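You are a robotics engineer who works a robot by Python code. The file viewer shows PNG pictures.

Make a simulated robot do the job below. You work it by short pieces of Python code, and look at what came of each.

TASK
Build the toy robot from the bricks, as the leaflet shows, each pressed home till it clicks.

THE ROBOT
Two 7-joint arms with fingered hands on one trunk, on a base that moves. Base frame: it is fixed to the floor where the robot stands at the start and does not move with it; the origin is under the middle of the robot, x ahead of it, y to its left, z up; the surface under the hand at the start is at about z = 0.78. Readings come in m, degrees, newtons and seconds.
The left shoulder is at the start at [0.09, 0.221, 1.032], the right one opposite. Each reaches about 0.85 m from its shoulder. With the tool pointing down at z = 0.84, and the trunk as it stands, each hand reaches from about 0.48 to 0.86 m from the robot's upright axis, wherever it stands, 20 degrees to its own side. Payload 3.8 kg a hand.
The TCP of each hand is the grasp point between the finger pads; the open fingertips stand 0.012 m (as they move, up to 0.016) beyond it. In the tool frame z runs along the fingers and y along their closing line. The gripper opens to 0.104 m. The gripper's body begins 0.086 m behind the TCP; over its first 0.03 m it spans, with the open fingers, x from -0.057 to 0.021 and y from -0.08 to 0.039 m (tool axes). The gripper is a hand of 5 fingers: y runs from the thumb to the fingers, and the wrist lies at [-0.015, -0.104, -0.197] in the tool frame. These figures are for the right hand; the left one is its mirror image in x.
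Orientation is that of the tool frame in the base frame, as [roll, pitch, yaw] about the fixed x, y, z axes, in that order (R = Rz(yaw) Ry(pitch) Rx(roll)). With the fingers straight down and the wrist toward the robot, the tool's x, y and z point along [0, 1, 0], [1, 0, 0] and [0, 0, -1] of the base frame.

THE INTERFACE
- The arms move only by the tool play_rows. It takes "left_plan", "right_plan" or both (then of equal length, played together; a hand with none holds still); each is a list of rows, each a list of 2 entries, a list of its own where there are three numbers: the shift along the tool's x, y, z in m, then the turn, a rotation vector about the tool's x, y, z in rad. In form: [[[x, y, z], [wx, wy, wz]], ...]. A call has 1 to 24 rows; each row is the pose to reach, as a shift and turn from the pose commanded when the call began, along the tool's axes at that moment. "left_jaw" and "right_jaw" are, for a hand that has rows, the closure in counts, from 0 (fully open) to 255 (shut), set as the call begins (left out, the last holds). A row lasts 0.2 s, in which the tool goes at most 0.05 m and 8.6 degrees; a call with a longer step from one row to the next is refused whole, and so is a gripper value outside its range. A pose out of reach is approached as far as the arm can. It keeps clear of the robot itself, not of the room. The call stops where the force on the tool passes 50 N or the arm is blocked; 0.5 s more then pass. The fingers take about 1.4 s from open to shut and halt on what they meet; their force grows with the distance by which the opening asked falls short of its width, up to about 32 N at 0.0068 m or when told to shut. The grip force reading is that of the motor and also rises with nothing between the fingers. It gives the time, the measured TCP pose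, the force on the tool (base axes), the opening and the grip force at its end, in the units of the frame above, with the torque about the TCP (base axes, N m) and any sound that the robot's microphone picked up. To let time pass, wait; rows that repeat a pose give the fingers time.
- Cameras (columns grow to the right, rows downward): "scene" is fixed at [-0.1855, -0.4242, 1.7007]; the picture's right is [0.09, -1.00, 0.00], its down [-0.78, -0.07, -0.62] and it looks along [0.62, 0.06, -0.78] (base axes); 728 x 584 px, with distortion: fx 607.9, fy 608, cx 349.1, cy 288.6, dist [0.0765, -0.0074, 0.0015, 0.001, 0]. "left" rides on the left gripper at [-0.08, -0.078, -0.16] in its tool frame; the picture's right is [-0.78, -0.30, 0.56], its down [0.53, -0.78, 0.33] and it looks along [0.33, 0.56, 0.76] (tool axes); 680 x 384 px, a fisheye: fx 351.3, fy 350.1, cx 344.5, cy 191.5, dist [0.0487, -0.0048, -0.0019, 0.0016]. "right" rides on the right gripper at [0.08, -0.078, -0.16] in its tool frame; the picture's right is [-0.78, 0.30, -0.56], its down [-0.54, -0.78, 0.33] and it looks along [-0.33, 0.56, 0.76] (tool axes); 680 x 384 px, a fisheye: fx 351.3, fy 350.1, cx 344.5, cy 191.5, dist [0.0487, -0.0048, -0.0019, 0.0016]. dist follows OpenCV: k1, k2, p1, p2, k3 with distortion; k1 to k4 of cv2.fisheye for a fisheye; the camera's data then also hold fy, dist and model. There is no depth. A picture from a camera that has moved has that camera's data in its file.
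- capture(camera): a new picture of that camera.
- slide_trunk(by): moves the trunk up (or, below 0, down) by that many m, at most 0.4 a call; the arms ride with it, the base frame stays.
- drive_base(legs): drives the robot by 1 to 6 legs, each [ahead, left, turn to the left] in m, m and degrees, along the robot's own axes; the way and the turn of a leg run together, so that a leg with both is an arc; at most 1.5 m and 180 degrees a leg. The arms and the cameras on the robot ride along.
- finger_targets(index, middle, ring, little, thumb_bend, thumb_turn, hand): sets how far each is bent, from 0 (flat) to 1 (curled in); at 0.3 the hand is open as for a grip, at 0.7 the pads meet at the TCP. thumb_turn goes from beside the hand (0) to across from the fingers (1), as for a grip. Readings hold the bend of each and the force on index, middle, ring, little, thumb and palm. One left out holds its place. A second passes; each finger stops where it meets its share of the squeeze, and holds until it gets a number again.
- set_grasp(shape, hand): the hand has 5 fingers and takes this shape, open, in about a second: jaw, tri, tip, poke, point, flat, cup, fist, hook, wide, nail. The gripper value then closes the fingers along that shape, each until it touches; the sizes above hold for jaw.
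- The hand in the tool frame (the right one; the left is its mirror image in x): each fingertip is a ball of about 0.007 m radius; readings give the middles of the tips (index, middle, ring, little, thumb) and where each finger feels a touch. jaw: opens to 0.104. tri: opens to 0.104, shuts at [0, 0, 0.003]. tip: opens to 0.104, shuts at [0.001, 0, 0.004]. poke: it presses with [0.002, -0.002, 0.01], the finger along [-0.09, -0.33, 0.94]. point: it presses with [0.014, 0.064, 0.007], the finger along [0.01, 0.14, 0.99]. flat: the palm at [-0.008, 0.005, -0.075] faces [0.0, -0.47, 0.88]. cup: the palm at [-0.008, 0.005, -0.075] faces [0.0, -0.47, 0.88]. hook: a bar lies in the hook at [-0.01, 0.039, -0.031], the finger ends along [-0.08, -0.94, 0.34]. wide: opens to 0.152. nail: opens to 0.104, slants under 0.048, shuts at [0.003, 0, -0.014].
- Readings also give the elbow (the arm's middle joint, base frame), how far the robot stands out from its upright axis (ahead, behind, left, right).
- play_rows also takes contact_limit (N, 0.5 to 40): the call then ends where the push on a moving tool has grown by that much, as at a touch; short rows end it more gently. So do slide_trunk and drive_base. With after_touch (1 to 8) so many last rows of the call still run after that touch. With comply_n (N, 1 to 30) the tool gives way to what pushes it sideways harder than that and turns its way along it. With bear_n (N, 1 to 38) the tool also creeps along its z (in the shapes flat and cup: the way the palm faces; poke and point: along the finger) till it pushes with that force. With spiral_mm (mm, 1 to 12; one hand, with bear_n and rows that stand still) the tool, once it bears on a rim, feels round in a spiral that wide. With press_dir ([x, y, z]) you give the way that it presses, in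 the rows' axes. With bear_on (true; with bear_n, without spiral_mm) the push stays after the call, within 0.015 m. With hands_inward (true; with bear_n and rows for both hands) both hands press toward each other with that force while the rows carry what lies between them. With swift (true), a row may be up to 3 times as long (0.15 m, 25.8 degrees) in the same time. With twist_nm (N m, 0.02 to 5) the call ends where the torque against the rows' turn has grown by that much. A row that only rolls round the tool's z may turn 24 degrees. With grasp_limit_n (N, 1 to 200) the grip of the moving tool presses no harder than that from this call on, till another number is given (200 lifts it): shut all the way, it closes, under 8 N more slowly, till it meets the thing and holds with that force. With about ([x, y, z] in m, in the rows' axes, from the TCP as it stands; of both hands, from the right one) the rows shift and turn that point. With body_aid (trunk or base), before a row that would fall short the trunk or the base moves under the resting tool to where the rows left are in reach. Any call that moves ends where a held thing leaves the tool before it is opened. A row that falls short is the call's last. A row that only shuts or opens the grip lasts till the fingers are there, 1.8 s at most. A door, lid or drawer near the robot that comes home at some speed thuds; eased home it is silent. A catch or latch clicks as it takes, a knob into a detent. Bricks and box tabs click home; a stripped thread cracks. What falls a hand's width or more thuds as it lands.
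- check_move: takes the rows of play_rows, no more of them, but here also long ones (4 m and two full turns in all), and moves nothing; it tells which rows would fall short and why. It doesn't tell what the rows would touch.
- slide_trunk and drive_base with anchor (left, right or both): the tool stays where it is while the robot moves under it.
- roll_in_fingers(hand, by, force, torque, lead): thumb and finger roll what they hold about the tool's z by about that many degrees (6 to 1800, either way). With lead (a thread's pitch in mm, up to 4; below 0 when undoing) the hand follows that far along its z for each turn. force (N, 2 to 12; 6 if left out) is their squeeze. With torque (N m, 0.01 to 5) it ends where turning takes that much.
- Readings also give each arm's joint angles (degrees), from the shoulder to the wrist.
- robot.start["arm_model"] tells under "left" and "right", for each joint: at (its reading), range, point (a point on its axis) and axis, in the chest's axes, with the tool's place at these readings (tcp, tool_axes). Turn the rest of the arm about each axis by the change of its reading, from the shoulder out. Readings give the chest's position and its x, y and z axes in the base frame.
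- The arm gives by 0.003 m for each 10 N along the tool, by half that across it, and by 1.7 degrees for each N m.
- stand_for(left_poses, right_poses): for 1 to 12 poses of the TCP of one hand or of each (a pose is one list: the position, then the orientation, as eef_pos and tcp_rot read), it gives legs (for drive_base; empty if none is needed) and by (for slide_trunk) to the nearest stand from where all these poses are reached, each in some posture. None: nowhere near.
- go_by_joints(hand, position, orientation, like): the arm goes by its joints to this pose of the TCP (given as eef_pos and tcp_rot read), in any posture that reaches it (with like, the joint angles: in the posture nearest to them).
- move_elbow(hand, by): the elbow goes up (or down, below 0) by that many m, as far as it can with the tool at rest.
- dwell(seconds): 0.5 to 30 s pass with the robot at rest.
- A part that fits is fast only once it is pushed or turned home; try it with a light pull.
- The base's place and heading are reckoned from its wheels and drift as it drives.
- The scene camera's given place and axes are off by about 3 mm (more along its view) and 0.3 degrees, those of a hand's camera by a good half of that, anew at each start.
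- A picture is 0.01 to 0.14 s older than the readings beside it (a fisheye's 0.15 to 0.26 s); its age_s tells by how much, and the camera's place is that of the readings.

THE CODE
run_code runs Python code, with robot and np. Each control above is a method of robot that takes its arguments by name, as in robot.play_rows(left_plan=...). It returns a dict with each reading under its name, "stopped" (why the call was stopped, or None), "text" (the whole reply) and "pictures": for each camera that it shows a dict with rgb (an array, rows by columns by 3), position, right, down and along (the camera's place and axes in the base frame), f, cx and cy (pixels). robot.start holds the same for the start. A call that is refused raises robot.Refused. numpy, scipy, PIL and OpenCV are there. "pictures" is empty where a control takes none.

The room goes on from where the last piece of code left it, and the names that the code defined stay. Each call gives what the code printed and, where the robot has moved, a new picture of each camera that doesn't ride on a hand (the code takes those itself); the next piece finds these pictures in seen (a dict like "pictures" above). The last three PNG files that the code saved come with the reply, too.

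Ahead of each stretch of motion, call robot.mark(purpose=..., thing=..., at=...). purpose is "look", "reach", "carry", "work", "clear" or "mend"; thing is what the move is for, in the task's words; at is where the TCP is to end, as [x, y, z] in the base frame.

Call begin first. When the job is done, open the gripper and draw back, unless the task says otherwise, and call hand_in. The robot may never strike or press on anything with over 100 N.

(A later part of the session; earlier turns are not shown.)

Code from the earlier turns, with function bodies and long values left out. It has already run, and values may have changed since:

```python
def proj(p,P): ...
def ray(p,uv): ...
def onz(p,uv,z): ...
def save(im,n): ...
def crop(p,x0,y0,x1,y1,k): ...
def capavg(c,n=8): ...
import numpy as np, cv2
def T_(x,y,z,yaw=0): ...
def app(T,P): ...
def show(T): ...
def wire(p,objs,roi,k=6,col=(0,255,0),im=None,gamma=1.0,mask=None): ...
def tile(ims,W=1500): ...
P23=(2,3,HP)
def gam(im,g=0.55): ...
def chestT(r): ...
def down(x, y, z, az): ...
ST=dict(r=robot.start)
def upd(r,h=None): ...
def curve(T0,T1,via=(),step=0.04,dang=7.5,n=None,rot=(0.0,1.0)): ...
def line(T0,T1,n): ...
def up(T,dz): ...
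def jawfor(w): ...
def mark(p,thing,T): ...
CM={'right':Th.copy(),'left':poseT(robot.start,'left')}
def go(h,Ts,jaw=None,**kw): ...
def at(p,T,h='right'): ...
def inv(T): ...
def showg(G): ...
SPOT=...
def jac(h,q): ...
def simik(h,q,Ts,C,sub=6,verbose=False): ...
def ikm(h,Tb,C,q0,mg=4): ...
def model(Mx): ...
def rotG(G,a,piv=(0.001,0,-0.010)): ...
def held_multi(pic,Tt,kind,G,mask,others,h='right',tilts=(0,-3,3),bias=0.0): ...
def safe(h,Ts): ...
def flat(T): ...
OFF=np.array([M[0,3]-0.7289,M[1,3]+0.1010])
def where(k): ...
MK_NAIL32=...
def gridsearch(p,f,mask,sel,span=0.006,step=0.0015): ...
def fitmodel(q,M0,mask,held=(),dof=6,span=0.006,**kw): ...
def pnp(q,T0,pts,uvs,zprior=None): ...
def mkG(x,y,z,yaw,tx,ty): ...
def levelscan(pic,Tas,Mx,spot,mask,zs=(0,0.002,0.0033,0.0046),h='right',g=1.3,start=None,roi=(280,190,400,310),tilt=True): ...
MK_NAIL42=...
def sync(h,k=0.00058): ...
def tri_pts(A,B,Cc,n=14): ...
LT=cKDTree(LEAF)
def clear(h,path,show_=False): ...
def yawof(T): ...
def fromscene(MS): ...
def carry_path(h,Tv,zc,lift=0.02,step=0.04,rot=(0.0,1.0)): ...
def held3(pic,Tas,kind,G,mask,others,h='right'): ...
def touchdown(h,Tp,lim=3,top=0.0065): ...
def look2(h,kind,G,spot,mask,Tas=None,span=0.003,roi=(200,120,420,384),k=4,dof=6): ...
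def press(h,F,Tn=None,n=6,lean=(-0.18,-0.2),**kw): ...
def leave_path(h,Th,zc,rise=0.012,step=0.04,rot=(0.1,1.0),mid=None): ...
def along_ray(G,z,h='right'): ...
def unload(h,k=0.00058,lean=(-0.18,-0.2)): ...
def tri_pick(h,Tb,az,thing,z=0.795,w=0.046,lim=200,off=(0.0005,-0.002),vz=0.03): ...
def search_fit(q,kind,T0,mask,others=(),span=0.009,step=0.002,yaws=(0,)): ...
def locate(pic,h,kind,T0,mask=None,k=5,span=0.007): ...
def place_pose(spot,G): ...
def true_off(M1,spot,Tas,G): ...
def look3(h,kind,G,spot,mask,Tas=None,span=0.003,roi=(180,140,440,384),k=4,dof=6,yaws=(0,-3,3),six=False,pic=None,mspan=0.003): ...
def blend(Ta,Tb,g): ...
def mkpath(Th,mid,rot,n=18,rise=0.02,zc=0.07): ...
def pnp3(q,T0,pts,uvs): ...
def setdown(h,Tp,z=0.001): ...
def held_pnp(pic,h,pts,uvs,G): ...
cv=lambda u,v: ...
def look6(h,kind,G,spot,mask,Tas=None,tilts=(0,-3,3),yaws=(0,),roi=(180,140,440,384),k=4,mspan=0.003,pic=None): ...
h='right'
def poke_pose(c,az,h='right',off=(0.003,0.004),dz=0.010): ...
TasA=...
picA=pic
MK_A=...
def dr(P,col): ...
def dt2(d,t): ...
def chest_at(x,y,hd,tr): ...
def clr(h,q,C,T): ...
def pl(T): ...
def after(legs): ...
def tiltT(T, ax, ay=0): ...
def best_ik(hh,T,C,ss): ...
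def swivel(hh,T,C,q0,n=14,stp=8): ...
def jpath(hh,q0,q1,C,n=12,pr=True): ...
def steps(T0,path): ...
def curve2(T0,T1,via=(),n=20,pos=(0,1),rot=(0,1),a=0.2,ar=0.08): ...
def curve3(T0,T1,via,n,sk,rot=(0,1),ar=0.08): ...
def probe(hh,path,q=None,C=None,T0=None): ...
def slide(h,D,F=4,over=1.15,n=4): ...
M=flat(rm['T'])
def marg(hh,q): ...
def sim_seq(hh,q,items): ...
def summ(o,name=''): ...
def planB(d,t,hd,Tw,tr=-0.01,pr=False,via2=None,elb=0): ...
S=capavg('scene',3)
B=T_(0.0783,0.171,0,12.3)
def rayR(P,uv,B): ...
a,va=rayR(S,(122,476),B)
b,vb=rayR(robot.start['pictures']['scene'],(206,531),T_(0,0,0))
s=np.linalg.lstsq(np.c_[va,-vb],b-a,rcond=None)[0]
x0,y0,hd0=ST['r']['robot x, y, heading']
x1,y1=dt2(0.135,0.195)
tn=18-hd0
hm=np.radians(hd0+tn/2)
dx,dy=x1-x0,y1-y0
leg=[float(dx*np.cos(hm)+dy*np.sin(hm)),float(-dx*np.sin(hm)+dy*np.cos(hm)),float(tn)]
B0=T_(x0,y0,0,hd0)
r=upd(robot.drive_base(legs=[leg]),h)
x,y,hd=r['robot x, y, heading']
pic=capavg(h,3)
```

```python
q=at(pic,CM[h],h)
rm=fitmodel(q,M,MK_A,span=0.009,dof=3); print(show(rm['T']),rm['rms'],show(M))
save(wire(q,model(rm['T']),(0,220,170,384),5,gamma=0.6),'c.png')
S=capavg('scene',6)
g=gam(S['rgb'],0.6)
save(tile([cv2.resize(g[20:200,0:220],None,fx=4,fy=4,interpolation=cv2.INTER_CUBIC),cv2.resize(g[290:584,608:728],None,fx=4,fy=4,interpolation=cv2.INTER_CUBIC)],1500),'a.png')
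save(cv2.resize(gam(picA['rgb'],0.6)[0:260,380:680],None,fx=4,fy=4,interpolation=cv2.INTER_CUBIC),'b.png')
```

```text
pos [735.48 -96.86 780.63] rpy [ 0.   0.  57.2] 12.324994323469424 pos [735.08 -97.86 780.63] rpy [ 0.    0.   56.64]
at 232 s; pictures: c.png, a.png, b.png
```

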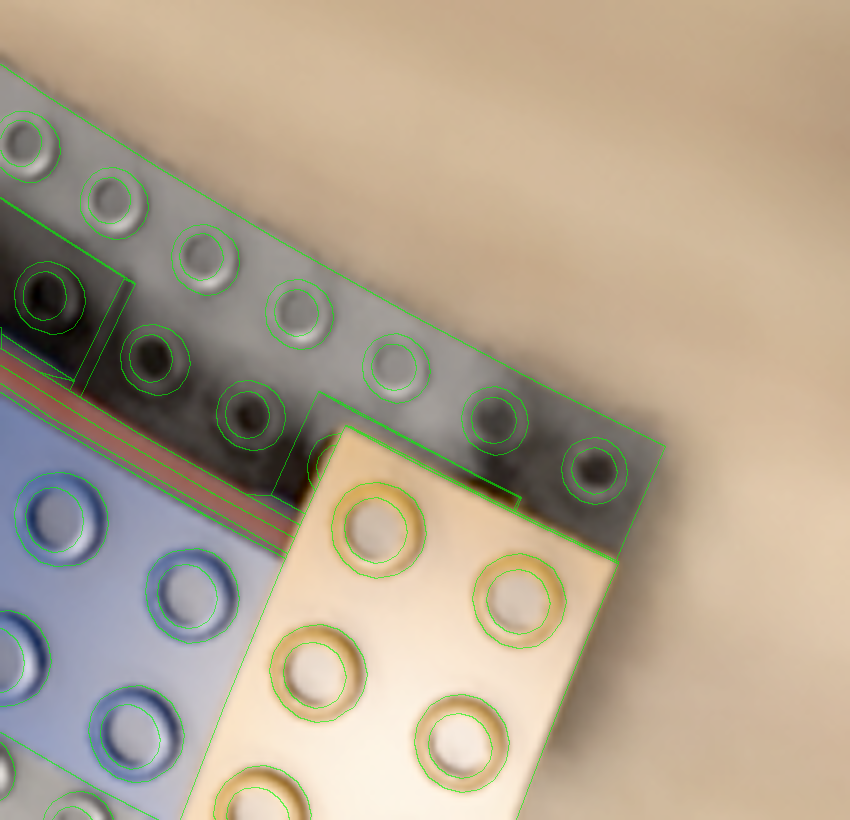

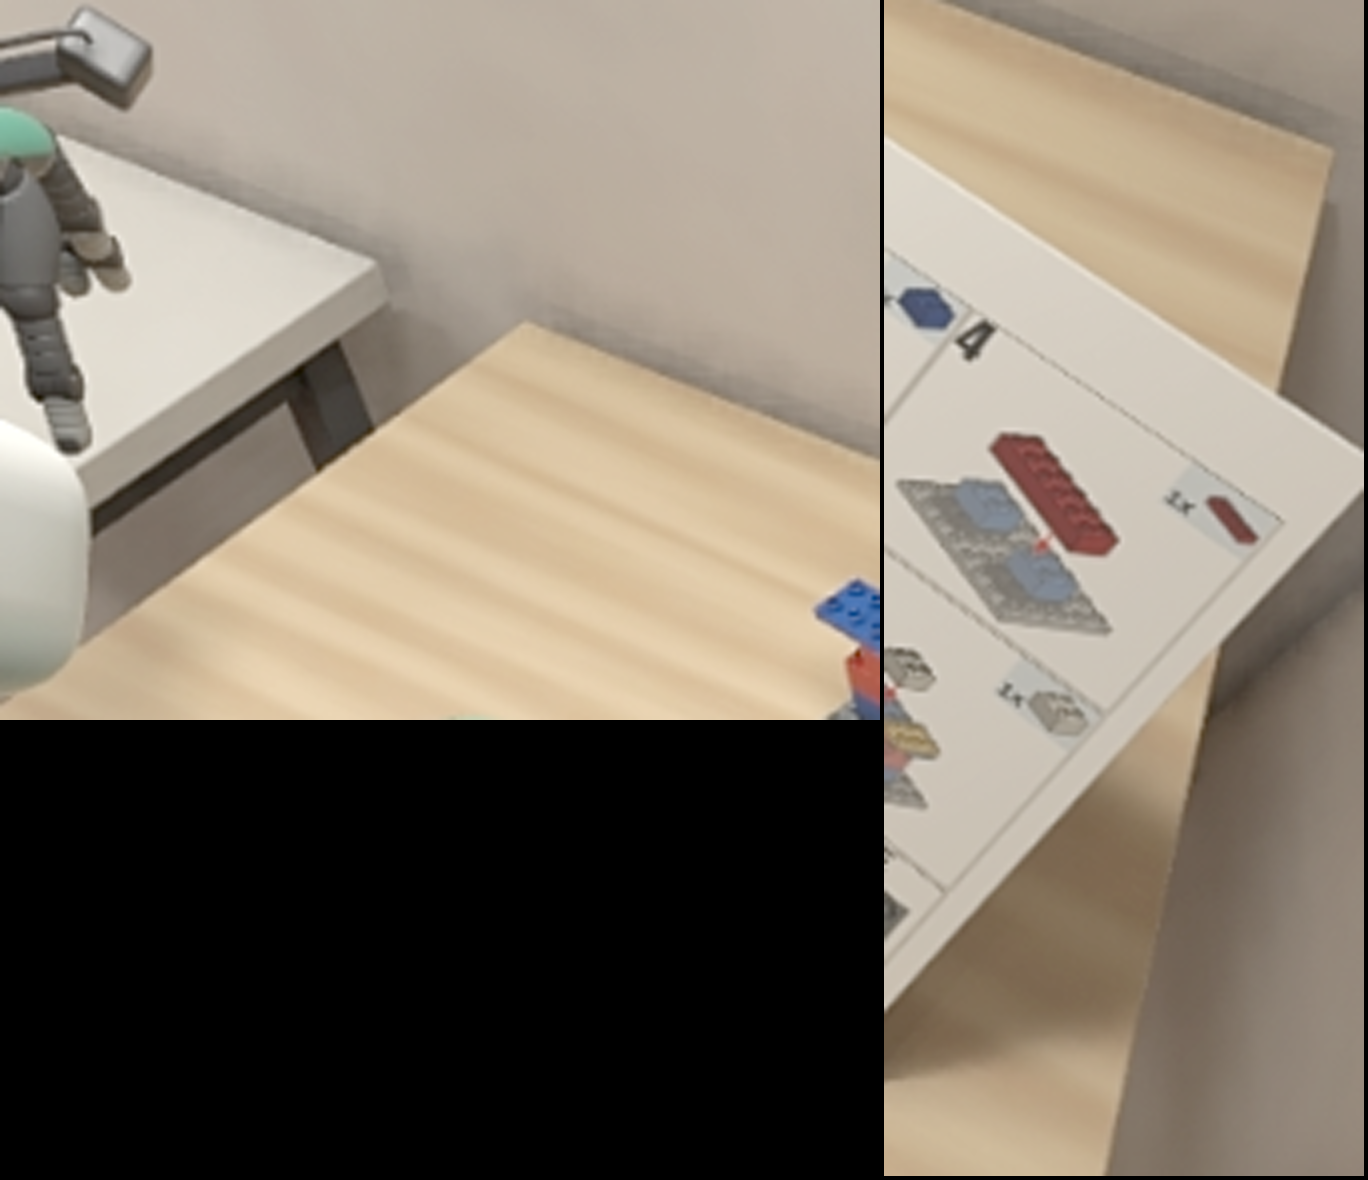

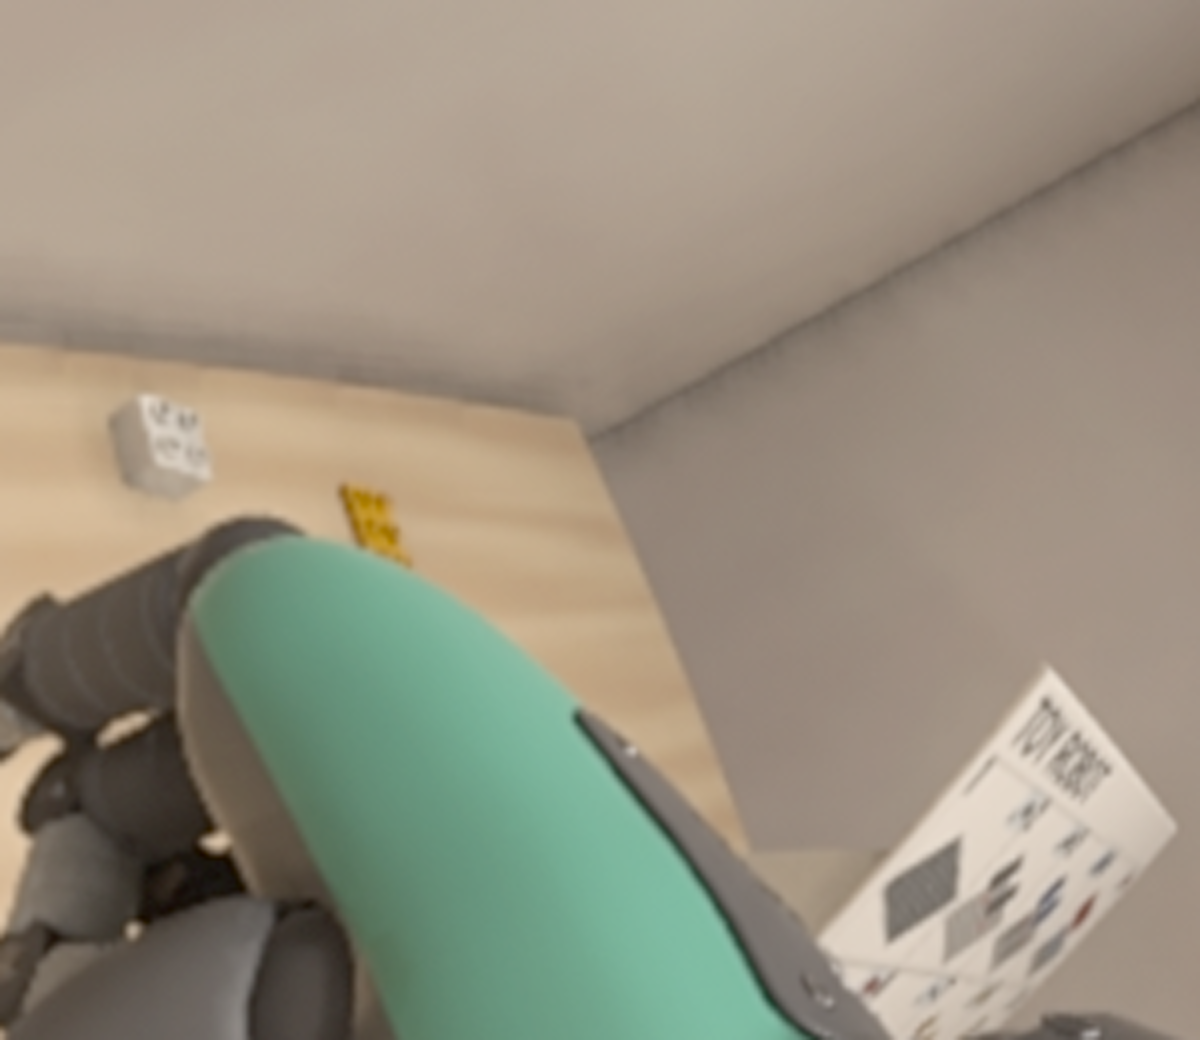

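```python
def hray(P,uv):
    v=ray(P,np.array(uv,float)); return np.array(P['position'][:2]),np.degrees(np.arctan2(v[:,1],v[:,0]))
s_uv=[(608+(1210-884)/4-0.4,290+718/4-0.4),(608+(1280-884)/4-0.4,290+658/4-0.4),(608+(1355-884)/4-0.4,290+595/4-0.4)]
qA=at(picA,TasA,h)
a_uv=[(380+592/4-0.4,440/4-0.4),(380+900/4-0.4,269/4-0.4),(380+1195/4-0.4,101/4-0.4)]
a,aa=hray(S,s_uv); b,bb=hray(qA,a_uv); print(a,aa,b,bb)
for A1 in aa:
  for B1 in bb[[0,2]]:
    va=np.array([np.cos(np.radians(A1)),np.sin(np.radians(A1))]); vb=np.array([np.cos(np.radians(B1)),np.sin(np.radians(B1))])
    s=np.linalg.solve(np.c_[va,-vb],b-a); p=a+va*s[0]; print(np.round(p,3),'d',round(0.912*p[0]-0.411*p[1],3))
E=onz(S,np.array([(526/4-0.4,20+321/4-0.4),(608+(1333-884)/4-0.4,290+152/4-0.4)]),0.78); print(E,0.912*E[:,0]-0.411*E[:,1])
E2=onz(qA,np.array([(380+574/4-0.4,419/4-0.4),(380+0,343/4-0.4)]),0.78); print(E2,0.912*E2[:,0]-0.411*E2[:,1])
E3=onz(S,np.array([(375/4-0.4,20+262/4-0.4),(60/4-0.4,20+137/4-0.4)]),0.78); print(E3,0.912*E3[:,0]-0.411*E3[:,1])
```

```text
[-0.1855 -0.4242] [-48.686  -48.7345 -48.7987] [ 0.6879 -0.0975] [-100.8283 -100.7375 -100.6182]
[ 0.481 -1.182] d 0.924
[ 0.484 -1.186] d 0.929
[ 0.48  -1.183] d 0.924
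[ 0.484 -1.187] d 0.929
[ 0.48  -1.184] d 0.925
[ 0.483 -1.188] d 0.929
[[ 1.0885  0.2446  0.78  ]
 [ 0.5124 -1.0252  0.78  ]] [0.8921 0.8887]
[[ 0.5204 -1.0732  0.78  ]
 [ 0.7446 -0.5479  0.78  ]] [0.9157 0.9042]
[[1.1385 0.3574 0.78  ]
 [1.2503 0.6068 0.78  ]] [0.8914 0.8909]
at 232 s; pictures: none, as the robot has not moved
```

```python
M=flat(rm['T'])
def tri2(P1,u1,P2,u2):
    a=np.array(P1['position']); va=ray(P1,u1)[0]; b=np.array(P2['position']); vb=ray(P2,u2)[0]
    s=np.linalg.lstsq(np.c_[va,-vb],b-a,rcond=None)[0]; return a+va*s[0],b+vb*s[1]
TasA2=TasA.copy(); TasA2[2,3]-=0.003; qA=at(picA,TasA2,h)
print('TL',tri2(S,(454.5,221),qA,(380+1047/4-0.4,665/4-0.4)),'OFF',OFF)
dW=lambda p:0.912*p[0]-0.411*p[1]
def wall(hh,q,Cc,T):
    P=app(Cc,jac(hh,q)[2]); sg=1 if hh=='right' else -1
    it=[(app(T,[0.08*sg,-0.078,-0.165]),0.025),(P[5],0.05),(P[6],0.05),(app(T,[0.0,0.06,-0.03]),0.015),(app(T,[0.0,0.06,0.0]),0.01),(app(T,[-0.045*sg,0.05,-0.04]),0.02)]
    return min(0.905-dW(p)-r for p,r in it)
def clr2(hh,q,Cc,T):
    P=app(Cc,jac(hh,q)[2]); S_,E_,W_=P[1],P[3],P[5]; sg=1 if hh=='right' else -1
    fa=min(LT.query(E_+(W_-E_)*t)[0]-0.03 for t in np.linspace(0,1,14)); el=LT.query(E_)[0]-0.065; wr=LT.query(W_)[0]-0.055
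    hd=min(LT.query(p)[0]-r for p,r in [(app(T,[-0.015*sg,-0.05,-0.13]),0.05),(app(T,[-0.015*sg,-0.01,-0.08]),0.055),(app(T,[-0.03*sg,0.03,-0.05]),0.04)])
    return f'fore {fa:.3f} elbow {el:.3f} wrist {wr:.3f} hand {hd:.3f} wall {wall(hh,q,Cc,T):.3f} elbz {E_[2]:.2f}'
Cn=chestT(ST['r']); q0=ST['r'][h+'_joint angles']
TB0=down(0.578,-0.690,0.773,-122.6)
print(show(tiltT(TB0,0,13)),tiltT(TB0,0,13)[:3,2])
for th in (10,14,18):
    TBt=tiltT(TB0,0,th)@T_(0.004,0,0); Th=up(TBt,0.05)
    p2=curve(CM[h],Th,via=[[0.70,-0.50,0.89],[0.62,-0.645,0.86]],rot=(0,0.9))+line(Th,TBt,2)
    o=simik(h,q0,p2,Cn,sub=3); print(th,len(p2),np.round(o[-1][0]),round(o[-1][1],1),clr2(h,o[-1][0],Cn,TBt))
    if th==14:
        for a,T in zip(o[1::2],p2[1::2]): print('     ',np.round(a[0]),clr2(h,a[0],Cn,T))
        for qq,e in swivel(h,TBt,Cn,o[-1][0],n=5): print('   sw',np.round(qq),round(e,1),clr2(h,qq,Cn,TBt))
```

```text
TL (array([ 0.4752, -0.5217,  1.0434]), array([ 0.4813, -0.5253,  1.0501])) OFF [ 0.0004 -0.0001]
pos [ 578. -690.  773.] rpy [180.  -13.  -32.6] [ 0.1895 -0.1212 -0.9744]
10 19 [ -7.  58.  73.  58.   7. -86.  74.] 0.0 fore 0.024 elbow 0.064 wrist 0.061 hand 0.062 wall 0.004 elbz 0.90
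14 19 [ -7.  54.  75.  62.   6. -84.  75.] 0.0 fore 0.021 elbow 0.065 wrist 0.048 hand 0.056 wall 0.017 elbz 0.89
      [  -7.   59.   58.  122.   43. -107.   48.] fore 0.101 elbow 0.066 wrist 0.274 hand 0.271 wall 0.032 elbz 0.90
      [  -8.   55.   62.  119.   36. -107.   49.] fore 0.101 elbow 0.066 wrist 0.238 hand 0.224 wall 0.028 elbz 0.89
      [  -9.   53.   66.  114.   29. -107.   53.] fore 0.101 elbow 0.066 wrist 0.196 hand 0.170 wall 0.028 elbz 0.88
      [ -10.   52.   70.  106.   22. -105.   57.] fore 0.101 elbow 0.066 wrist 0.157 hand 0.123 wall 0.034 elbz 0.88
      [  -9.   52.   72.   97.   16. -103.   62.] fore 0.094 elbow 0.066 wrist 0.122 hand 0.089 wall 0.031 elbz 0.88
      [  -8.   54.   74.   86.   11. -100.   69.] fore 0.075 elbow 0.065 wrist 0.093 hand 0.069 wall 0.016 elbz 0.89
      [ -7.  58.  76.  71.   6. -96.  76.] fore 0.049 elbow 0.064 wrist 0.076 hand 0.069 wall 0.009 elbz 0.90
      [ -8.  58.  79.  65.   6. -90.  73.] fore 0.024 elbow 0.064 wrist 0.060 hand 0.068 wall 0.016 elbz 0.90
      [ -8.  56.  77.  63.   6. -87.  74.] fore 0.020 elbow 0.064 wrist 0.054 hand 0.061 wall 0.017 elbz 0.89
   sw [ 46.  49.  86.  62. -44. -74.  47.] 0.0 fore 0.052 elbow 0.156 wrist 0.048 hand 0.056 wall 0.017 elbz 0.87
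   sw [ 35.  49.  83.  62. -34. -78.  52.] 0.0 fore 0.046 elbow 0.133 wrist 0.048 hand 0.056 wall 0.017 elbz 0.86
   sw [ 25.  50.  81.  62. -24. -81.  58.] 0.0 fore 0.039 elbow 0.110 wrist 0.048 hand 0.056 wall 0.017 elbz 0.86
   sw [ 14.  51.  78.  62. -14. -83.  64.] 0.0 fore 0.033 elbow 0.089 wrist 0.048 hand 0.056 wall 0.017 elbz 0.86
   sw [  4.  53.  77.  62.  -4. -84.  69.] 0.0 fore 0.027 elbow 0.074 wrist 0.048 hand 0.056 wall 0.017 elbz 0.87
   sw [ -7.  54.  75.  62.   6. -84.  75.] 0.0 fore 0.021 elbow 0.065 wrist 0.048 hand 0.056 wall 0.017 elbz 0.89
   sw [-18.  56.  74.  62.  16. -83.  81.] 0.0 fore 0.016 elbow 0.064 wrist 0.048 hand 0.056 wall 0.017 elbz 0.90
   sw [-29.  58.  74.  62.  25. -81.  87.] 0.0 fore 0.010 elbow 0.069 wrist 0.048 hand 0.056 wall 0.017 elbz 0.93
   sw [-41.  60.  74.  62.  34. -78.  92.] 0.0 fore 0.007 elbow 0.078 wrist 0.048 hand 0.056 wall 0.017 elbz 0.95
   sw [-53.  61.  75.  62.  43. -75.  96.] 0.0 fore 0.005 elbow 0.088 wrist 0.048 hand 0.056 wall 0.017 elbz 0.98
   sw [-65.  63.  77.  62.  51. -71. 100.] 0.0 fore 0.004 elbow 0.097 wrist 0.048 hand 0.056 wall 0.017 elbz 1.00
18 19 [ -6.  51.  77.  67.   5. -82.  76.] 0.0 fore 0.015 elbow 0.067 wrist 0.034 hand 0.047 wall 0.029 elbz 0.87
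at 232 s; pictures: none, as the robot has not moved
```

```python
qY=at(picA,down(0.383,-0.347,0.822,-81.1),h)
F=onz(qY,np.array([(735,355),(630,30),(765,70),(830,235)])/2-0.25,0.782); print(np.round(F,3))
BL=np.array([0.359,-0.423,0.78]); e=np.array([-0.655,-0.755,0]); nb=np.array([0.755,-0.655,0])
print([(round((p-BL)@e,3),round((p-BL)@nb,3)) for p in F])
print('LT in leaflet axes',np.round([((LT.data-BL)@e).min(),((LT.data-BL)@e).max(),((LT.data-BL)@nb).min(),((LT.data-BL)@nb).max()],3))
TBt=tiltT(TB0,0,14)@T_(0.004,0,0); qq,_=ikm(h,TBt,Cn,[-7,54,75,62,6,-84,75]); P=app(Cn,jac(h,qq)[2]); E_,W_=P[3],P[5]
for t in np.linspace(0,1,8):
    p=E_+(W_-E_)*t; dd,i=LT.query(p); print(np.round(p,3),round(dd,3),np.round(LT.data[i],3),np.round([(LT.data[i]-BL)@e,(LT.data[i]-BL)@nb],3))
# rib's top edge in picture A: intersect with the rib's plane
u=(F[2]-BL)@e
for uv in [(380+752/4,851/4),(380+880/4,850/4)]:
    v=ray(qA,uv)[0]; a=np.array(qA['position']); s=(u-(a-BL)@e)/(v@e); p=a+v*s; print('rib top',np.round(p,3),round((p-BL)@nb,3))
for uv in [(765,70),(900,0)]:
    v=ray(qY,np.array(uv)/2)[0]; a=np.array(qY['position']); s=(u-(a-BL)@e)/(v@e); p=a+v*s; print('rib top Y',np.round(p,3),round((p-BL)@nb,3))
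```

```text
[[ 0.376 -0.443  0.782]
 [ 0.506 -0.555  0.782]
 [ 0.444 -0.62   0.782]
 [ 0.363 -0.549  0.782]]
[(np.float64(0.004), np.float64(0.026)), (np.float64(0.004), np.float64(0.197)), (np.float64(0.093), np.float64(0.193)), (np.float64(0.093), np.float64(0.086))]
LT in leaflet axes [-0.005  0.411  0.     0.21 ]
[ 0.387 -0.319  0.886] 0.13 [ 0.386 -0.44   0.84 ] [-0.005  0.032]
[ 0.415 -0.355  0.897] 0.102 [ 0.402 -0.454  0.878] [-0.005  0.052]
[ 0.444 -0.391  0.908] 0.079 [ 0.41  -0.461  0.897] [-0.005  0.063]
[ 0.472 -0.427  0.919] 0.067 [ 0.429 -0.477  0.916] [-0.005  0.088]
[ 0.5   -0.463  0.929] 0.058 [ 0.459 -0.504  0.935] [-0.005  0.129]
[ 0.528 -0.499  0.94 ] 0.05 [ 0.493 -0.533  0.935] [-0.005  0.174]
[ 0.557 -0.535  0.951] 0.065 [ 0.493 -0.533  0.935] [-0.005  0.174]
[ 0.585 -0.571  0.962] 0.103 [ 0.493 -0.533  0.935] [-0.005  0.174]
rib top [ 0.417 -0.596  0.909] 0.157
rib top [ 0.405 -0.586  0.96 ] 0.141
rib top Y [ 0.443 -0.619  0.782] 0.192
rib top Y [ 0.425 -0.603  0.873] 0.167
at 232 s; pictures: none, as the robot has not moved
```

```python
from scipy.spatial import cKDTree
pts=[]
for u in np.linspace(-0.005,0.42,45):
    for s in np.linspace(0,1,35):
        pts.append(BL+e*u+nb*(0.15*s)+[0,0,0.27*s]); pts.append(BL+e*u+nb*(0.01+0.147*s)+[0,0,0.27*s])
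    for b in np.linspace(0,0.2,12): pts.append(BL+e*u+nb*b+[0,0,0.003])
for u in np.linspace(0.085,0.33,14):
    for s in np.linspace(0,1,25): pts.append(BL+e*u+nb*(0.198-0.07*s)+[0,0,0.235*s])
for s in np.linspace(0,1,20):
    for w in np.linspace(0,1,15): pts.append(BL+e*0.085+nb*((0.198-0.07*s)*w+0.13*s*(1-w))+[0,0,0.235*s])
LT=cKDTree(np.array(pts))
TBt=tiltT(TB0,0,15)@T_(0.004,0,0); Th=up(TBt,0.055)
Tmid=tiltT(down(0.665,-0.53,0.89,-92),0,12)
p2=curve(CM[h],Tmid,via=[[0.715,-0.39,0.90]])+[Tmid]
p3=curve(Tmid,Th,via=[[0.61,-0.64,0.865]])
o=simik(h,q0,p2+p3+line(Th,TBt,2),Cn,sub=3); print(len(p2),len(p3))
for a,T in list(zip(o,p2+p3+line(Th,TBt,2)))[1::2]: print('     ',np.round(a[0]),clr2(h,a[0],Cn,T))
qm=at(picA,Tmid,h); print(proj(qm,np.array([[0.578,-0.69,0.786],[0.672,-0.567,0.8]])))
```

```text
11 7
      [  -7.   57.   59.  122.   42. -108.   48.] fore 0.102 elbow 0.067 wrist 0.264 hand 0.261 wall 0.033 elbz 0.89
      [  -8.   53.   65.  118.   35. -108.   50.] fore 0.102 elbow 0.067 wrist 0.218 hand 0.210 wall 0.033 elbz 0.88
      [  -9.   51.   70.  112.   28. -107.   53.] fore 0.103 elbow 0.068 wrist 0.174 hand 0.162 wall 0.037 elbz 0.87
      [  -8.   51.   73.  104.   23. -106.   58.] fore 0.102 elbow 0.067 wrist 0.132 hand 0.121 wall 0.044 elbz 0.87
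      [  -8.   52.   75.   99.   20. -105.   60.] fore 0.097 elbow 0.067 wrist 0.112 hand 0.105 wall 0.045 elbz 0.88
      [  -8.   52.   75.   98.   19. -104.   60.] fore 0.094 elbow 0.067 wrist 0.105 hand 0.099 wall 0.043 elbz 0.88
      [  -9.   53.   78.   88.   14. -100.   63.] fore 0.069 elbow 0.066 wrist 0.070 hand 0.083 wall 0.033 elbz 0.88
      [ -9.  55.  80.  75.   9. -94.  68.] fore 0.042 elbow 0.065 wrist 0.054 hand 0.094 wall 0.024 elbz 0.89
      [ -8.  58.  80.  65.   6. -89.  72.] fore 0.029 elbow 0.064 wrist 0.062 hand 0.089 wall 0.020 elbz 0.90
      [ -7.  54.  76.  64.   6. -84.  76.] fore 0.035 elbow 0.066 wrist 0.086 hand 0.071 wall 0.020 elbz 0.88
[[413.0179 184.324 ]
 [301.1323 244.3903]]
at 232 s; pictures: none, as the robot has not moved
```

```python
Th=up(TBt,0.05)
path=curve(CM[h],Th,via=[[0.70,-0.44,0.895],[0.65,-0.57,0.875],[0.60,-0.66,0.845]],rot=(0,0.97))+[Th]
o=simik(h,q0,path,Cn,sub=3)
for a,T in list(zip(o,path))[1::2]: print('     ',np.round(a[0]),round(T[2,3],3),clr2(h,a[0],Cn,T))
wmin=min(wall(h,a[0],Cn,T) for a,T in zip(o,path)); print(len(path),wmin)
mark('reach','second yellow 2x3 plate',TBt)
if wmin>0.015 and safe(h,path):
    r=go(h,path,jaw=jawfor(0.042)); print(r[h+'_joint angles'],r[h+'_elbow'])
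    pic=capavg(h,3); picB2=pic; TasB2=CM[h].copy(); save(crop(pic,0,0,680,384,2),'b.png')
    T3,T4=locate(pic,h,P23,T_(0.578,-0.69,0.78,57.4),MK_NAIL42,span=0.012)
```

```text
[  -7.   58.   59.  122.   42. -107.   47.] 0.903 fore 0.102 elbow 0.067 wrist 0.269 hand 0.268 wall 0.033 elbz 0.89
      [  -9.   53.   65.  119.   35. -107.   48.] 0.899 fore 0.102 elbow 0.067 wrist 0.222 hand 0.215 wall 0.031 elbz 0.88
      [ -10.   51.   70.  112.   27. -106.   51.] 0.892 fore 0.103 elbow 0.068 wrist 0.173 hand 0.162 wall 0.034 elbz 0.87
      [ -10.   50.   73.  104.   21. -103.   55.] 0.882 fore 0.100 elbow 0.068 wrist 0.125 hand 0.118 wall 0.043 elbz 0.87
      [  -9.   51.   76.   92.   14. -100.   61.] 0.867 fore 0.079 elbow 0.067 wrist 0.084 hand 0.092 wall 0.034 elbz 0.88
      [ -8.  54.  78.  78.   8. -95.  68.] 0.847 fore 0.050 elbow 0.065 wrist 0.060 hand 0.095 wall 0.022 elbz 0.89
      [ -8.  57.  79.  66.   5. -90.  73.] 0.827 fore 0.033 elbow 0.065 wrist 0.063 hand 0.089 wall 0.019 elbz 0.90
      [ -8.  57.  80.  65.   5. -89.  73.] 0.824 fore 0.030 elbow 0.065 wrist 0.064 hand 0.088 wall 0.020 elbz 0.90
16 0.019341080469889825
t=235.3 stop=None right: pos [ 580.  -691.2  824.3] rot [-179.5, -15.0, -32.9] F [-0.2, 0.5, -0.1] M [-0.02, 0.01, -0.05] open 0.0429 grip 0.0 ff [0.0, 0.1, 0.1, 0.0, 0.1, 0.1]
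   > right joints allow a turn about the tool's z of: [40.0, -120.0]
[-7.0, 57.0, 80.2, 65.1, 5.0, -89.1, 72.0] [0.3938, -0.3238, 0.8959]
3dof pos [ 580.16 -689.17  780.  ] rpy [ 0.    0.   56.32] 1.3 | 4dof pos [ 580.82 -688.76  781.93] rpy [ 0.    0.   56.31]
at 235 s; pictures: scene, b.png, a.png
```

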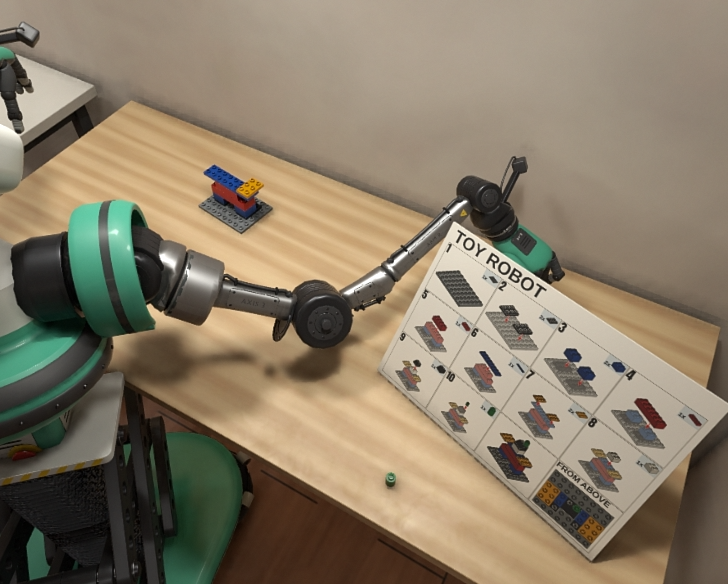

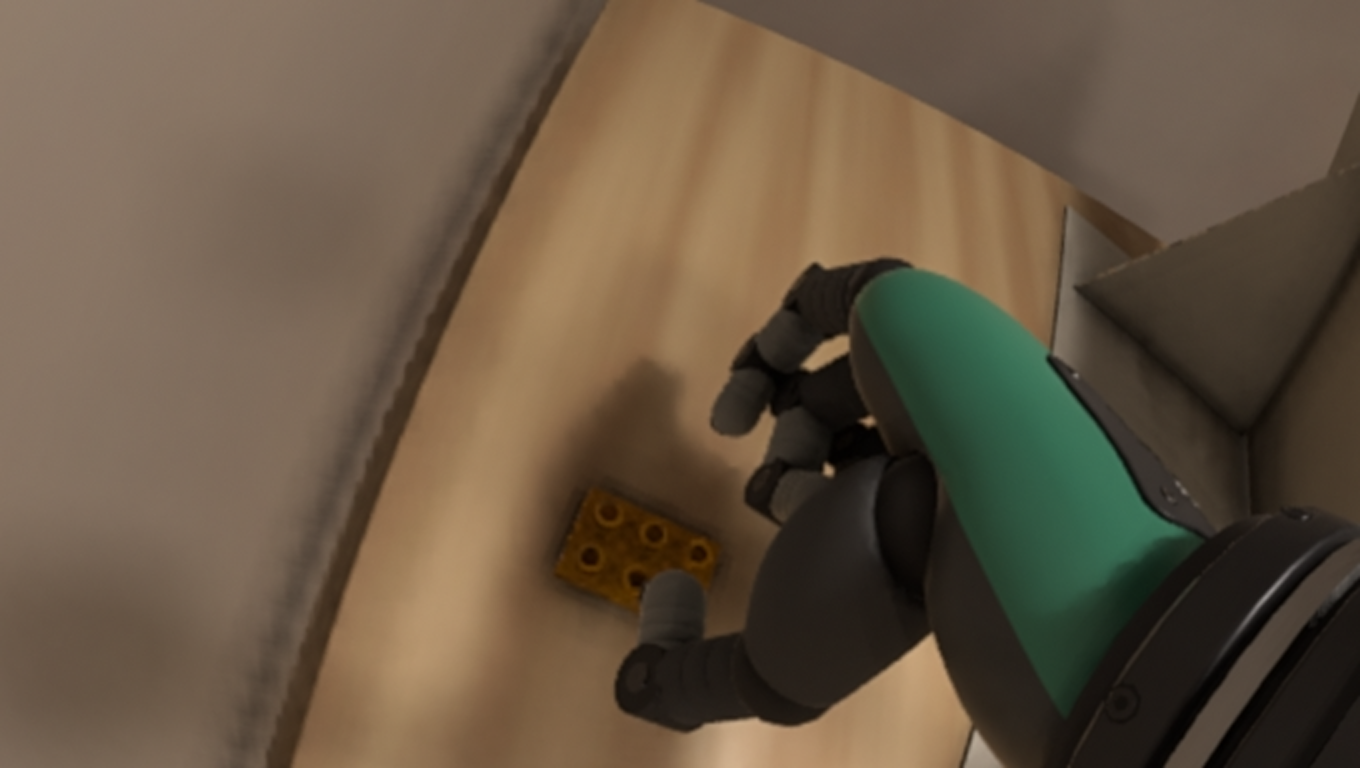

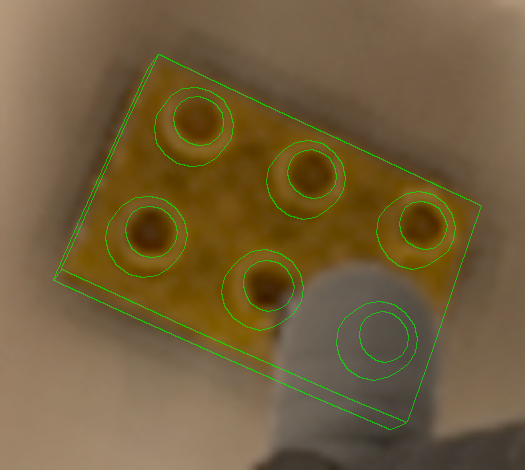

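```python
Pc=(T3[:3,3]+T4[:3,3])/2; azB=yawof(T3)-180
Rr=tiltT(down(0,0,0,azB),0,15)
ux=down(0,0,0,azB)[:3,0]
Tc=T_(Pc[0]+0.0065*ux[0],Pc[1]+0.0065*ux[1],0.787)@Rr@T_(-0.002,0,0.0137); print(show(Tc))
Tg=up(Tc,0.0045)
dn=[float(a) for a in Tg[:3,:3].T@np.array([0,0,-1.0])]
path=curve(CM[h],Tg,via=[Tg[:3,3]+[0,0,0.02]],n=5)
o=simik(h,r[h+'_joint angles'],path,chestT(r),sub=3); print(clr2(h,o[-1][0],chestT(r),Tg))
mark('reach','second yellow 2x3 plate',Tc)
r=go(h,path)
if r['stopped'] is None and np.linalg.norm(r[h+'_wrist_force'])<2.5:
    r=go(h,[up(Tg,-0.0015),up(Tg,-0.003),up(Tg,-0.0035),up(Tg,-0.0035)],bear_n=3,press_dir=dn); print(r.get(h+'_touch'))
    CM[h]=Tg.copy(); sync(h)
    pic=capavg(h,2); save(cv2.resize(gam(pic['rgb'],0.6)[150:330,240:440],None,fx=5,fy=5,interpolation=cv2.INTER_CUBIC),'a.png')
```

```text
pos [ 587.24 -693.47  773.25] rpy [180.   -15.   -33.68]
fore 0.040 elbow 0.067 wrist 0.091 hand 0.077 wall 0.013 elbz 0.89
t=236.8 stop=None right: pos [ 586.1 -693.2  776.6] rot [-179.8, -14.9, -33.8] F [0.4, -0.1, 1.3] M [0.02, -0.02, -0.01] open 0.0429 grip 0.0 ff [0.0, 0.0, 0.0, 0.0, 0.1, 0.1]
   > right joints allow a turn about the tool's z of: [30.0, -110.0]
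t=237.7 stop=None right: pos [ 587.  -694.6  774.3] rot [-179.9, -15.2, -33.6] F [-0.2, -0.7, 2.9] M [0.08, -0.01, -0.03] open 0.0433 grip 0.1 ff [0.9, 0.0, 0.0, 0.0, 2.5, 0.1]
   > right joints allow a turn about the tool's z of: [30.0, -110.0]
   !! commanded pose uncertain
[[-0.0025, 0.0241, -0.0078], None, None, None, [-0.0008, -0.0246, -0.0076]]
at 238 s; pictures: scene, a.png
```

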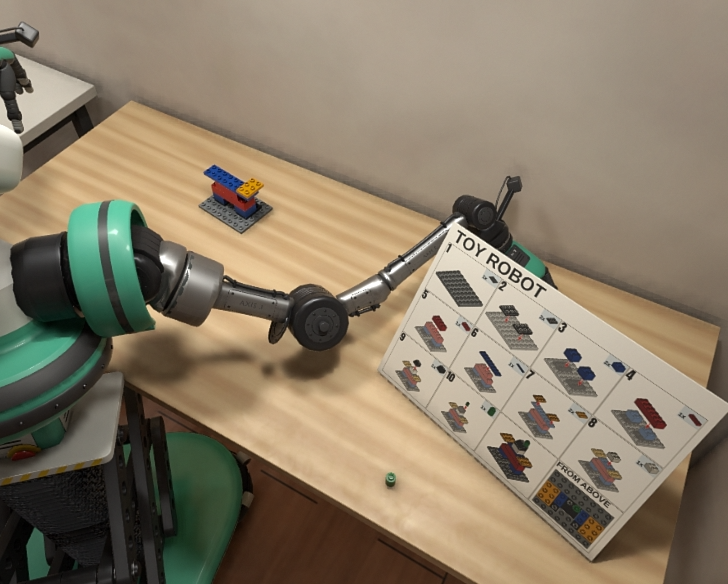

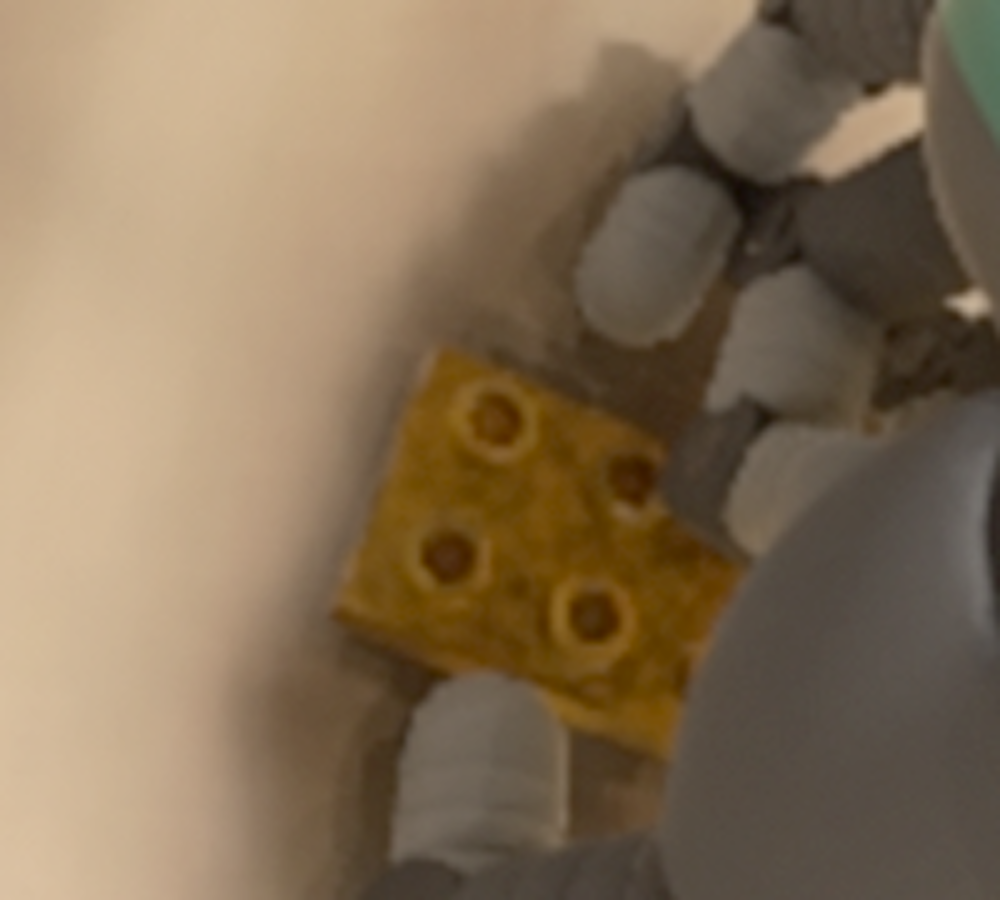

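```python
r=go(h,[CM[h]]*2,jaw=255,bear_n=3,grasp_limit_n=6,press_dir=dn); print(r.get(h+'_touch'),r[h+'_fingertips'])
sync(h)
if 0.024<r[h+'_opening']<0.032:
    mark('carry','second yellow 2x3 plate',M@SPOT['handR'])
    r=go(h,[up(CM[h],z) for z in (0.004,0.012,0.02,0.028,0.035,0.035)]); print(r[h+'_touch'])
    pic=capavg(h,4)
    G=rotG(T_(-0.006,0.001,0)@inv(down(0,0,0,0))@T_(0,0,0.0058,0),-15); print(showg(G))
    G=held_multi(pic,CM[h],P23,G,MK_NAIL32,[],tilts=(0,-4,-8,4))
    q=at(pic,CM[h],h); save(wire(q,[(P23,CM[h]@G)],(280,190,400,310),8,gamma=0.5),'a.png')
```

```text
t=238.6 stop=None right: pos [ 586.8 -694.5  773.8] rot [-179.9, -15.1, -33.8] F [0.6, 0.5, 3.9] M [0.07, -0.04, 0.01] open 0.0292 grip 2.2 ff [1.3, 0.0, 0.0, 0.1, 3.9, 0.1]
   > right joints allow a turn about the tool's z of: [30.0, -110.0]
   !! commanded pose uncertain
[[0.0019, 0.0136, -0.0128], None, None, None, [-0.0008, -0.0233, -0.0102]] [[0.0033, 0.0185, -0.0145], [-0.0087, -0.0044, -0.0471], [-0.0252, -0.0065, -0.0545], [-0.0355, -0.0088, -0.0621], [0.0029, -0.0243, -0.0143]]
t=240.1 stop=None right: pos [ 587.4 -694.1  806.2] rot [-179.9, -15.0, -33.8] F [0.2, 0.7, 0.2] M [0.03, -0.01, 0.03] open 0.0269 grip 3.4 ff [3.1, 0.1, 0.1, 0.1, 3.3, 0.1]
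   > right joints allow a turn about the tool's z of: [30.0, -120.0]
[[0.0, 0.0143, -0.0101], None, None, None, [-0.0014, -0.0167, -0.008]]
in tool [-6.85  1.   -7.75] yaw -90.00 tilt about tool x 0.00, about tool y -15.00
  g1.3 in tool [-8.39  1.93 -5.59] yaw -89.45 tilt about tool x -5.46, about tool y -16.00 0.533
  g2.2 in tool [-8.36  2.89 -5.54] yaw -88.67 tilt about tool x -9.78, about tool y -15.76 0.128
at 240 s; pictures: scene, a.png
```

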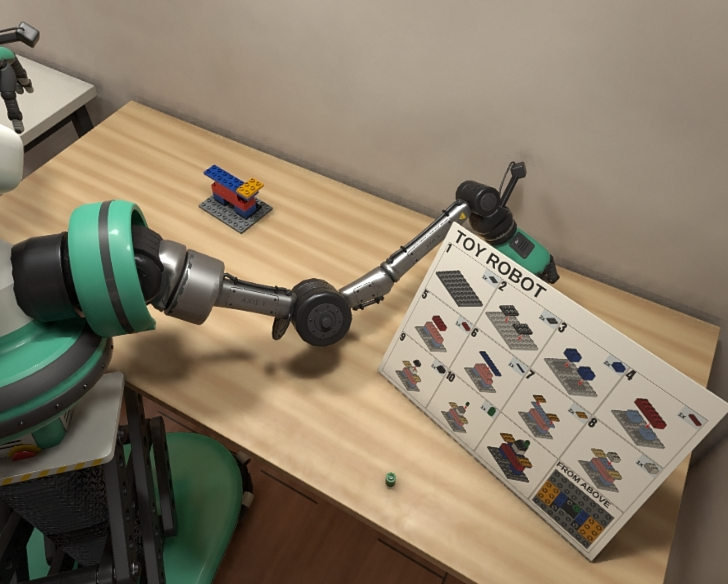

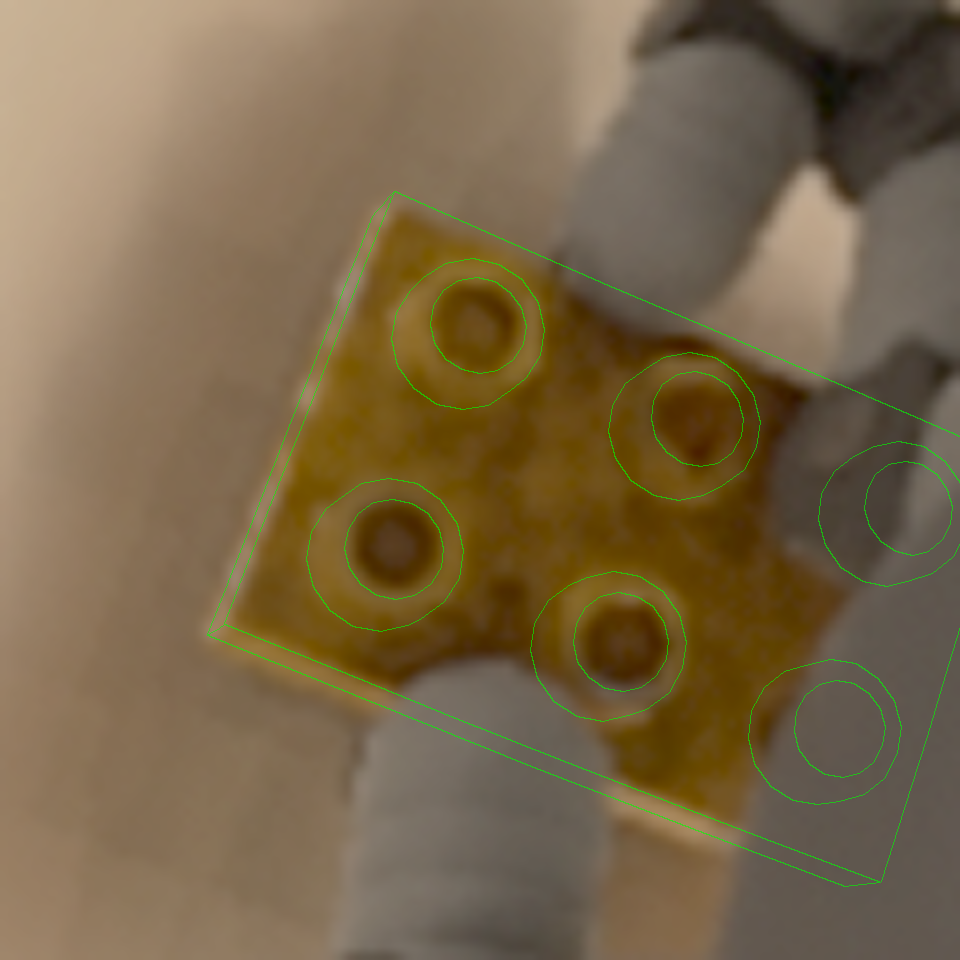

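```python
G=rotG(T_(-0.007,0.001,0)@inv(down(0,0,0,0))@T_(0,0,0.0058,0),-16)
Tp=place_pose('handR',G); Tv=up(Tp,0.009); print(show(Tv))
Cn=chestT(ST['r']); q0=ST['r'][h+'_joint angles']
def carryB(zm=0.90,azm=-50,pm=(0.715,-0.32),pr=True):
    Tmid=tiltT(down(pm[0],pm[1],zm,azm),0,16)
    pa=curve(CM[h],Tmid,via=[[0.595,-0.675,0.85],[0.65,-0.57,0.875],[0.695,-0.44,0.895]],rot=(0.06,1))
    pb=curve(Tmid,Tv,via=[[0.735,-0.20,0.925],[Tv[0,3],Tv[1,3]-0.01,0.915]],rot=(0,0.93))+[Tv]
    o=simik(h,q0,pa+pb,Cn,sub=3); print(len(pa),len(pb))
    if pr:
        for a,T in list(zip(o,pa+pb))[1::2]: print('     ',np.round(a[0]),round(a[1],1),np.round(T[:3,3],3),clr2(h,a[0],Cn,T))
    return pa,pb,o
pa,pb,o=carryB()
```

```text
pos [759.78 -56.01 859.99] rpy [180.  -16.  147.2]
14 21
      [ -5.  57.  77.  68.   4. -92.  74.] 0.0 [ 0.594 -0.679  0.828] fore 0.043 elbow 0.065 wrist 0.071 hand 0.091 wall 0.013 elbz 0.90
      [ -6.  52.  78.  84.   9. -97.  66.] 0.0 [ 0.621 -0.623  0.86 ] fore 0.061 elbow 0.067 wrist 0.060 hand 0.086 wall 0.029 elbz 0.88
      [  -5.   48.   77.   98.   16. -101.   60.] 0.0 [ 0.651 -0.556  0.875] fore 0.088 elbow 0.070 wrist 0.083 hand 0.089 wall 0.050 elbz 0.86
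      [  -5.   46.   74.  109.   23. -104.   55.] 0.0 [ 0.676 -0.487  0.886] fore 0.107 elbow 0.073 wrist 0.119 hand 0.115 wall 0.046 elbz 0.85
      [  -4.   44.   71.  118.   31. -106.   52.] 0.0 [ 0.696 -0.415  0.894] fore 0.111 elbow 0.076 wrist 0.157 hand 0.154 wall 0.046 elbz 0.84
      [  -2.   43.   68.  125.   38. -107.   49.] 0.0 [ 0.71  -0.346  0.899] fore 0.113 elbow 0.078 wrist 0.195 hand 0.197 wall 0.052 elbz 0.84
      [  -1.   44.   66.  127.   40. -107.   49.] 0.0 [ 0.715 -0.32   0.9  ] fore 0.114 elbow 0.079 wrist 0.210 hand 0.214 wall 0.056 elbz 0.84
      [  -1.   44.   66.  127.   43. -106.   47.] 0.0 [ 0.716 -0.311  0.902] fore 0.114 elbow 0.079 wrist 0.211 hand 0.218 wall 0.056 elbz 0.84
      [   0.   44.   65.  127.   49. -105.   41.] 0.0 [ 0.721 -0.285  0.906] fore 0.115 elbow 0.080 wrist 0.214 hand 0.232 wall 0.058 elbz 0.84
      [   2.   46.   63.  126.   58. -104.   33.] 0.0 [ 0.727 -0.25   0.911] fore 0.116 elbow 0.081 wrist 0.223 hand 0.253 wall 0.064 elbz 0.84
      [   4.   48.   59.  124.   66. -102.   25.] 0.0 [ 0.733 -0.214  0.913] fore 0.118 elbow 0.083 wrist 0.236 hand 0.278 wall 0.064 elbz 0.85
      [   7.   51.   54.  122.   74. -100.   18.] 0.0 [ 0.739 -0.179  0.913] fore 0.120 elbow 0.085 wrist 0.256 hand 0.308 wall 0.066 elbz 0.86
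      [ 10.  55.  46. 118.  82. -97.   9.] 0.0 [ 0.745 -0.144  0.91 ] fore 0.124 elbow 0.089 wrist 0.284 hand 0.342 wall 0.072 elbz 0.87
      [ 15.  59.  36. 113.  90. -94.   0.] 0.0 [ 0.751 -0.109  0.902] fore 0.130 elbow 0.095 wrist 0.320 hand 0.380 wall 0.083 elbz 0.89
      [ 22.  64.  22. 108.  97. -91. -11.] 0.0 [ 0.757 -0.077  0.888] fore 0.141 elbow 0.106 wrist 0.361 hand 0.419 wall 0.094 elbz 0.91
      [ 27.  65.  13. 106.  99. -89. -16.] 0.0 [ 0.76  -0.059  0.869] fore 0.150 elbow 0.115 wrist 0.384 hand 0.440 wall 0.086 elbz 0.91
      [ 26.  64.  13. 107.  98. -88. -17.] 0.0 [ 0.76  -0.056  0.86 ] fore 0.149 elbow 0.114 wrist 0.386 hand 0.442 wall 0.086 elbz 0.91
at 240 s; pictures: none, as the robot has not moved
```

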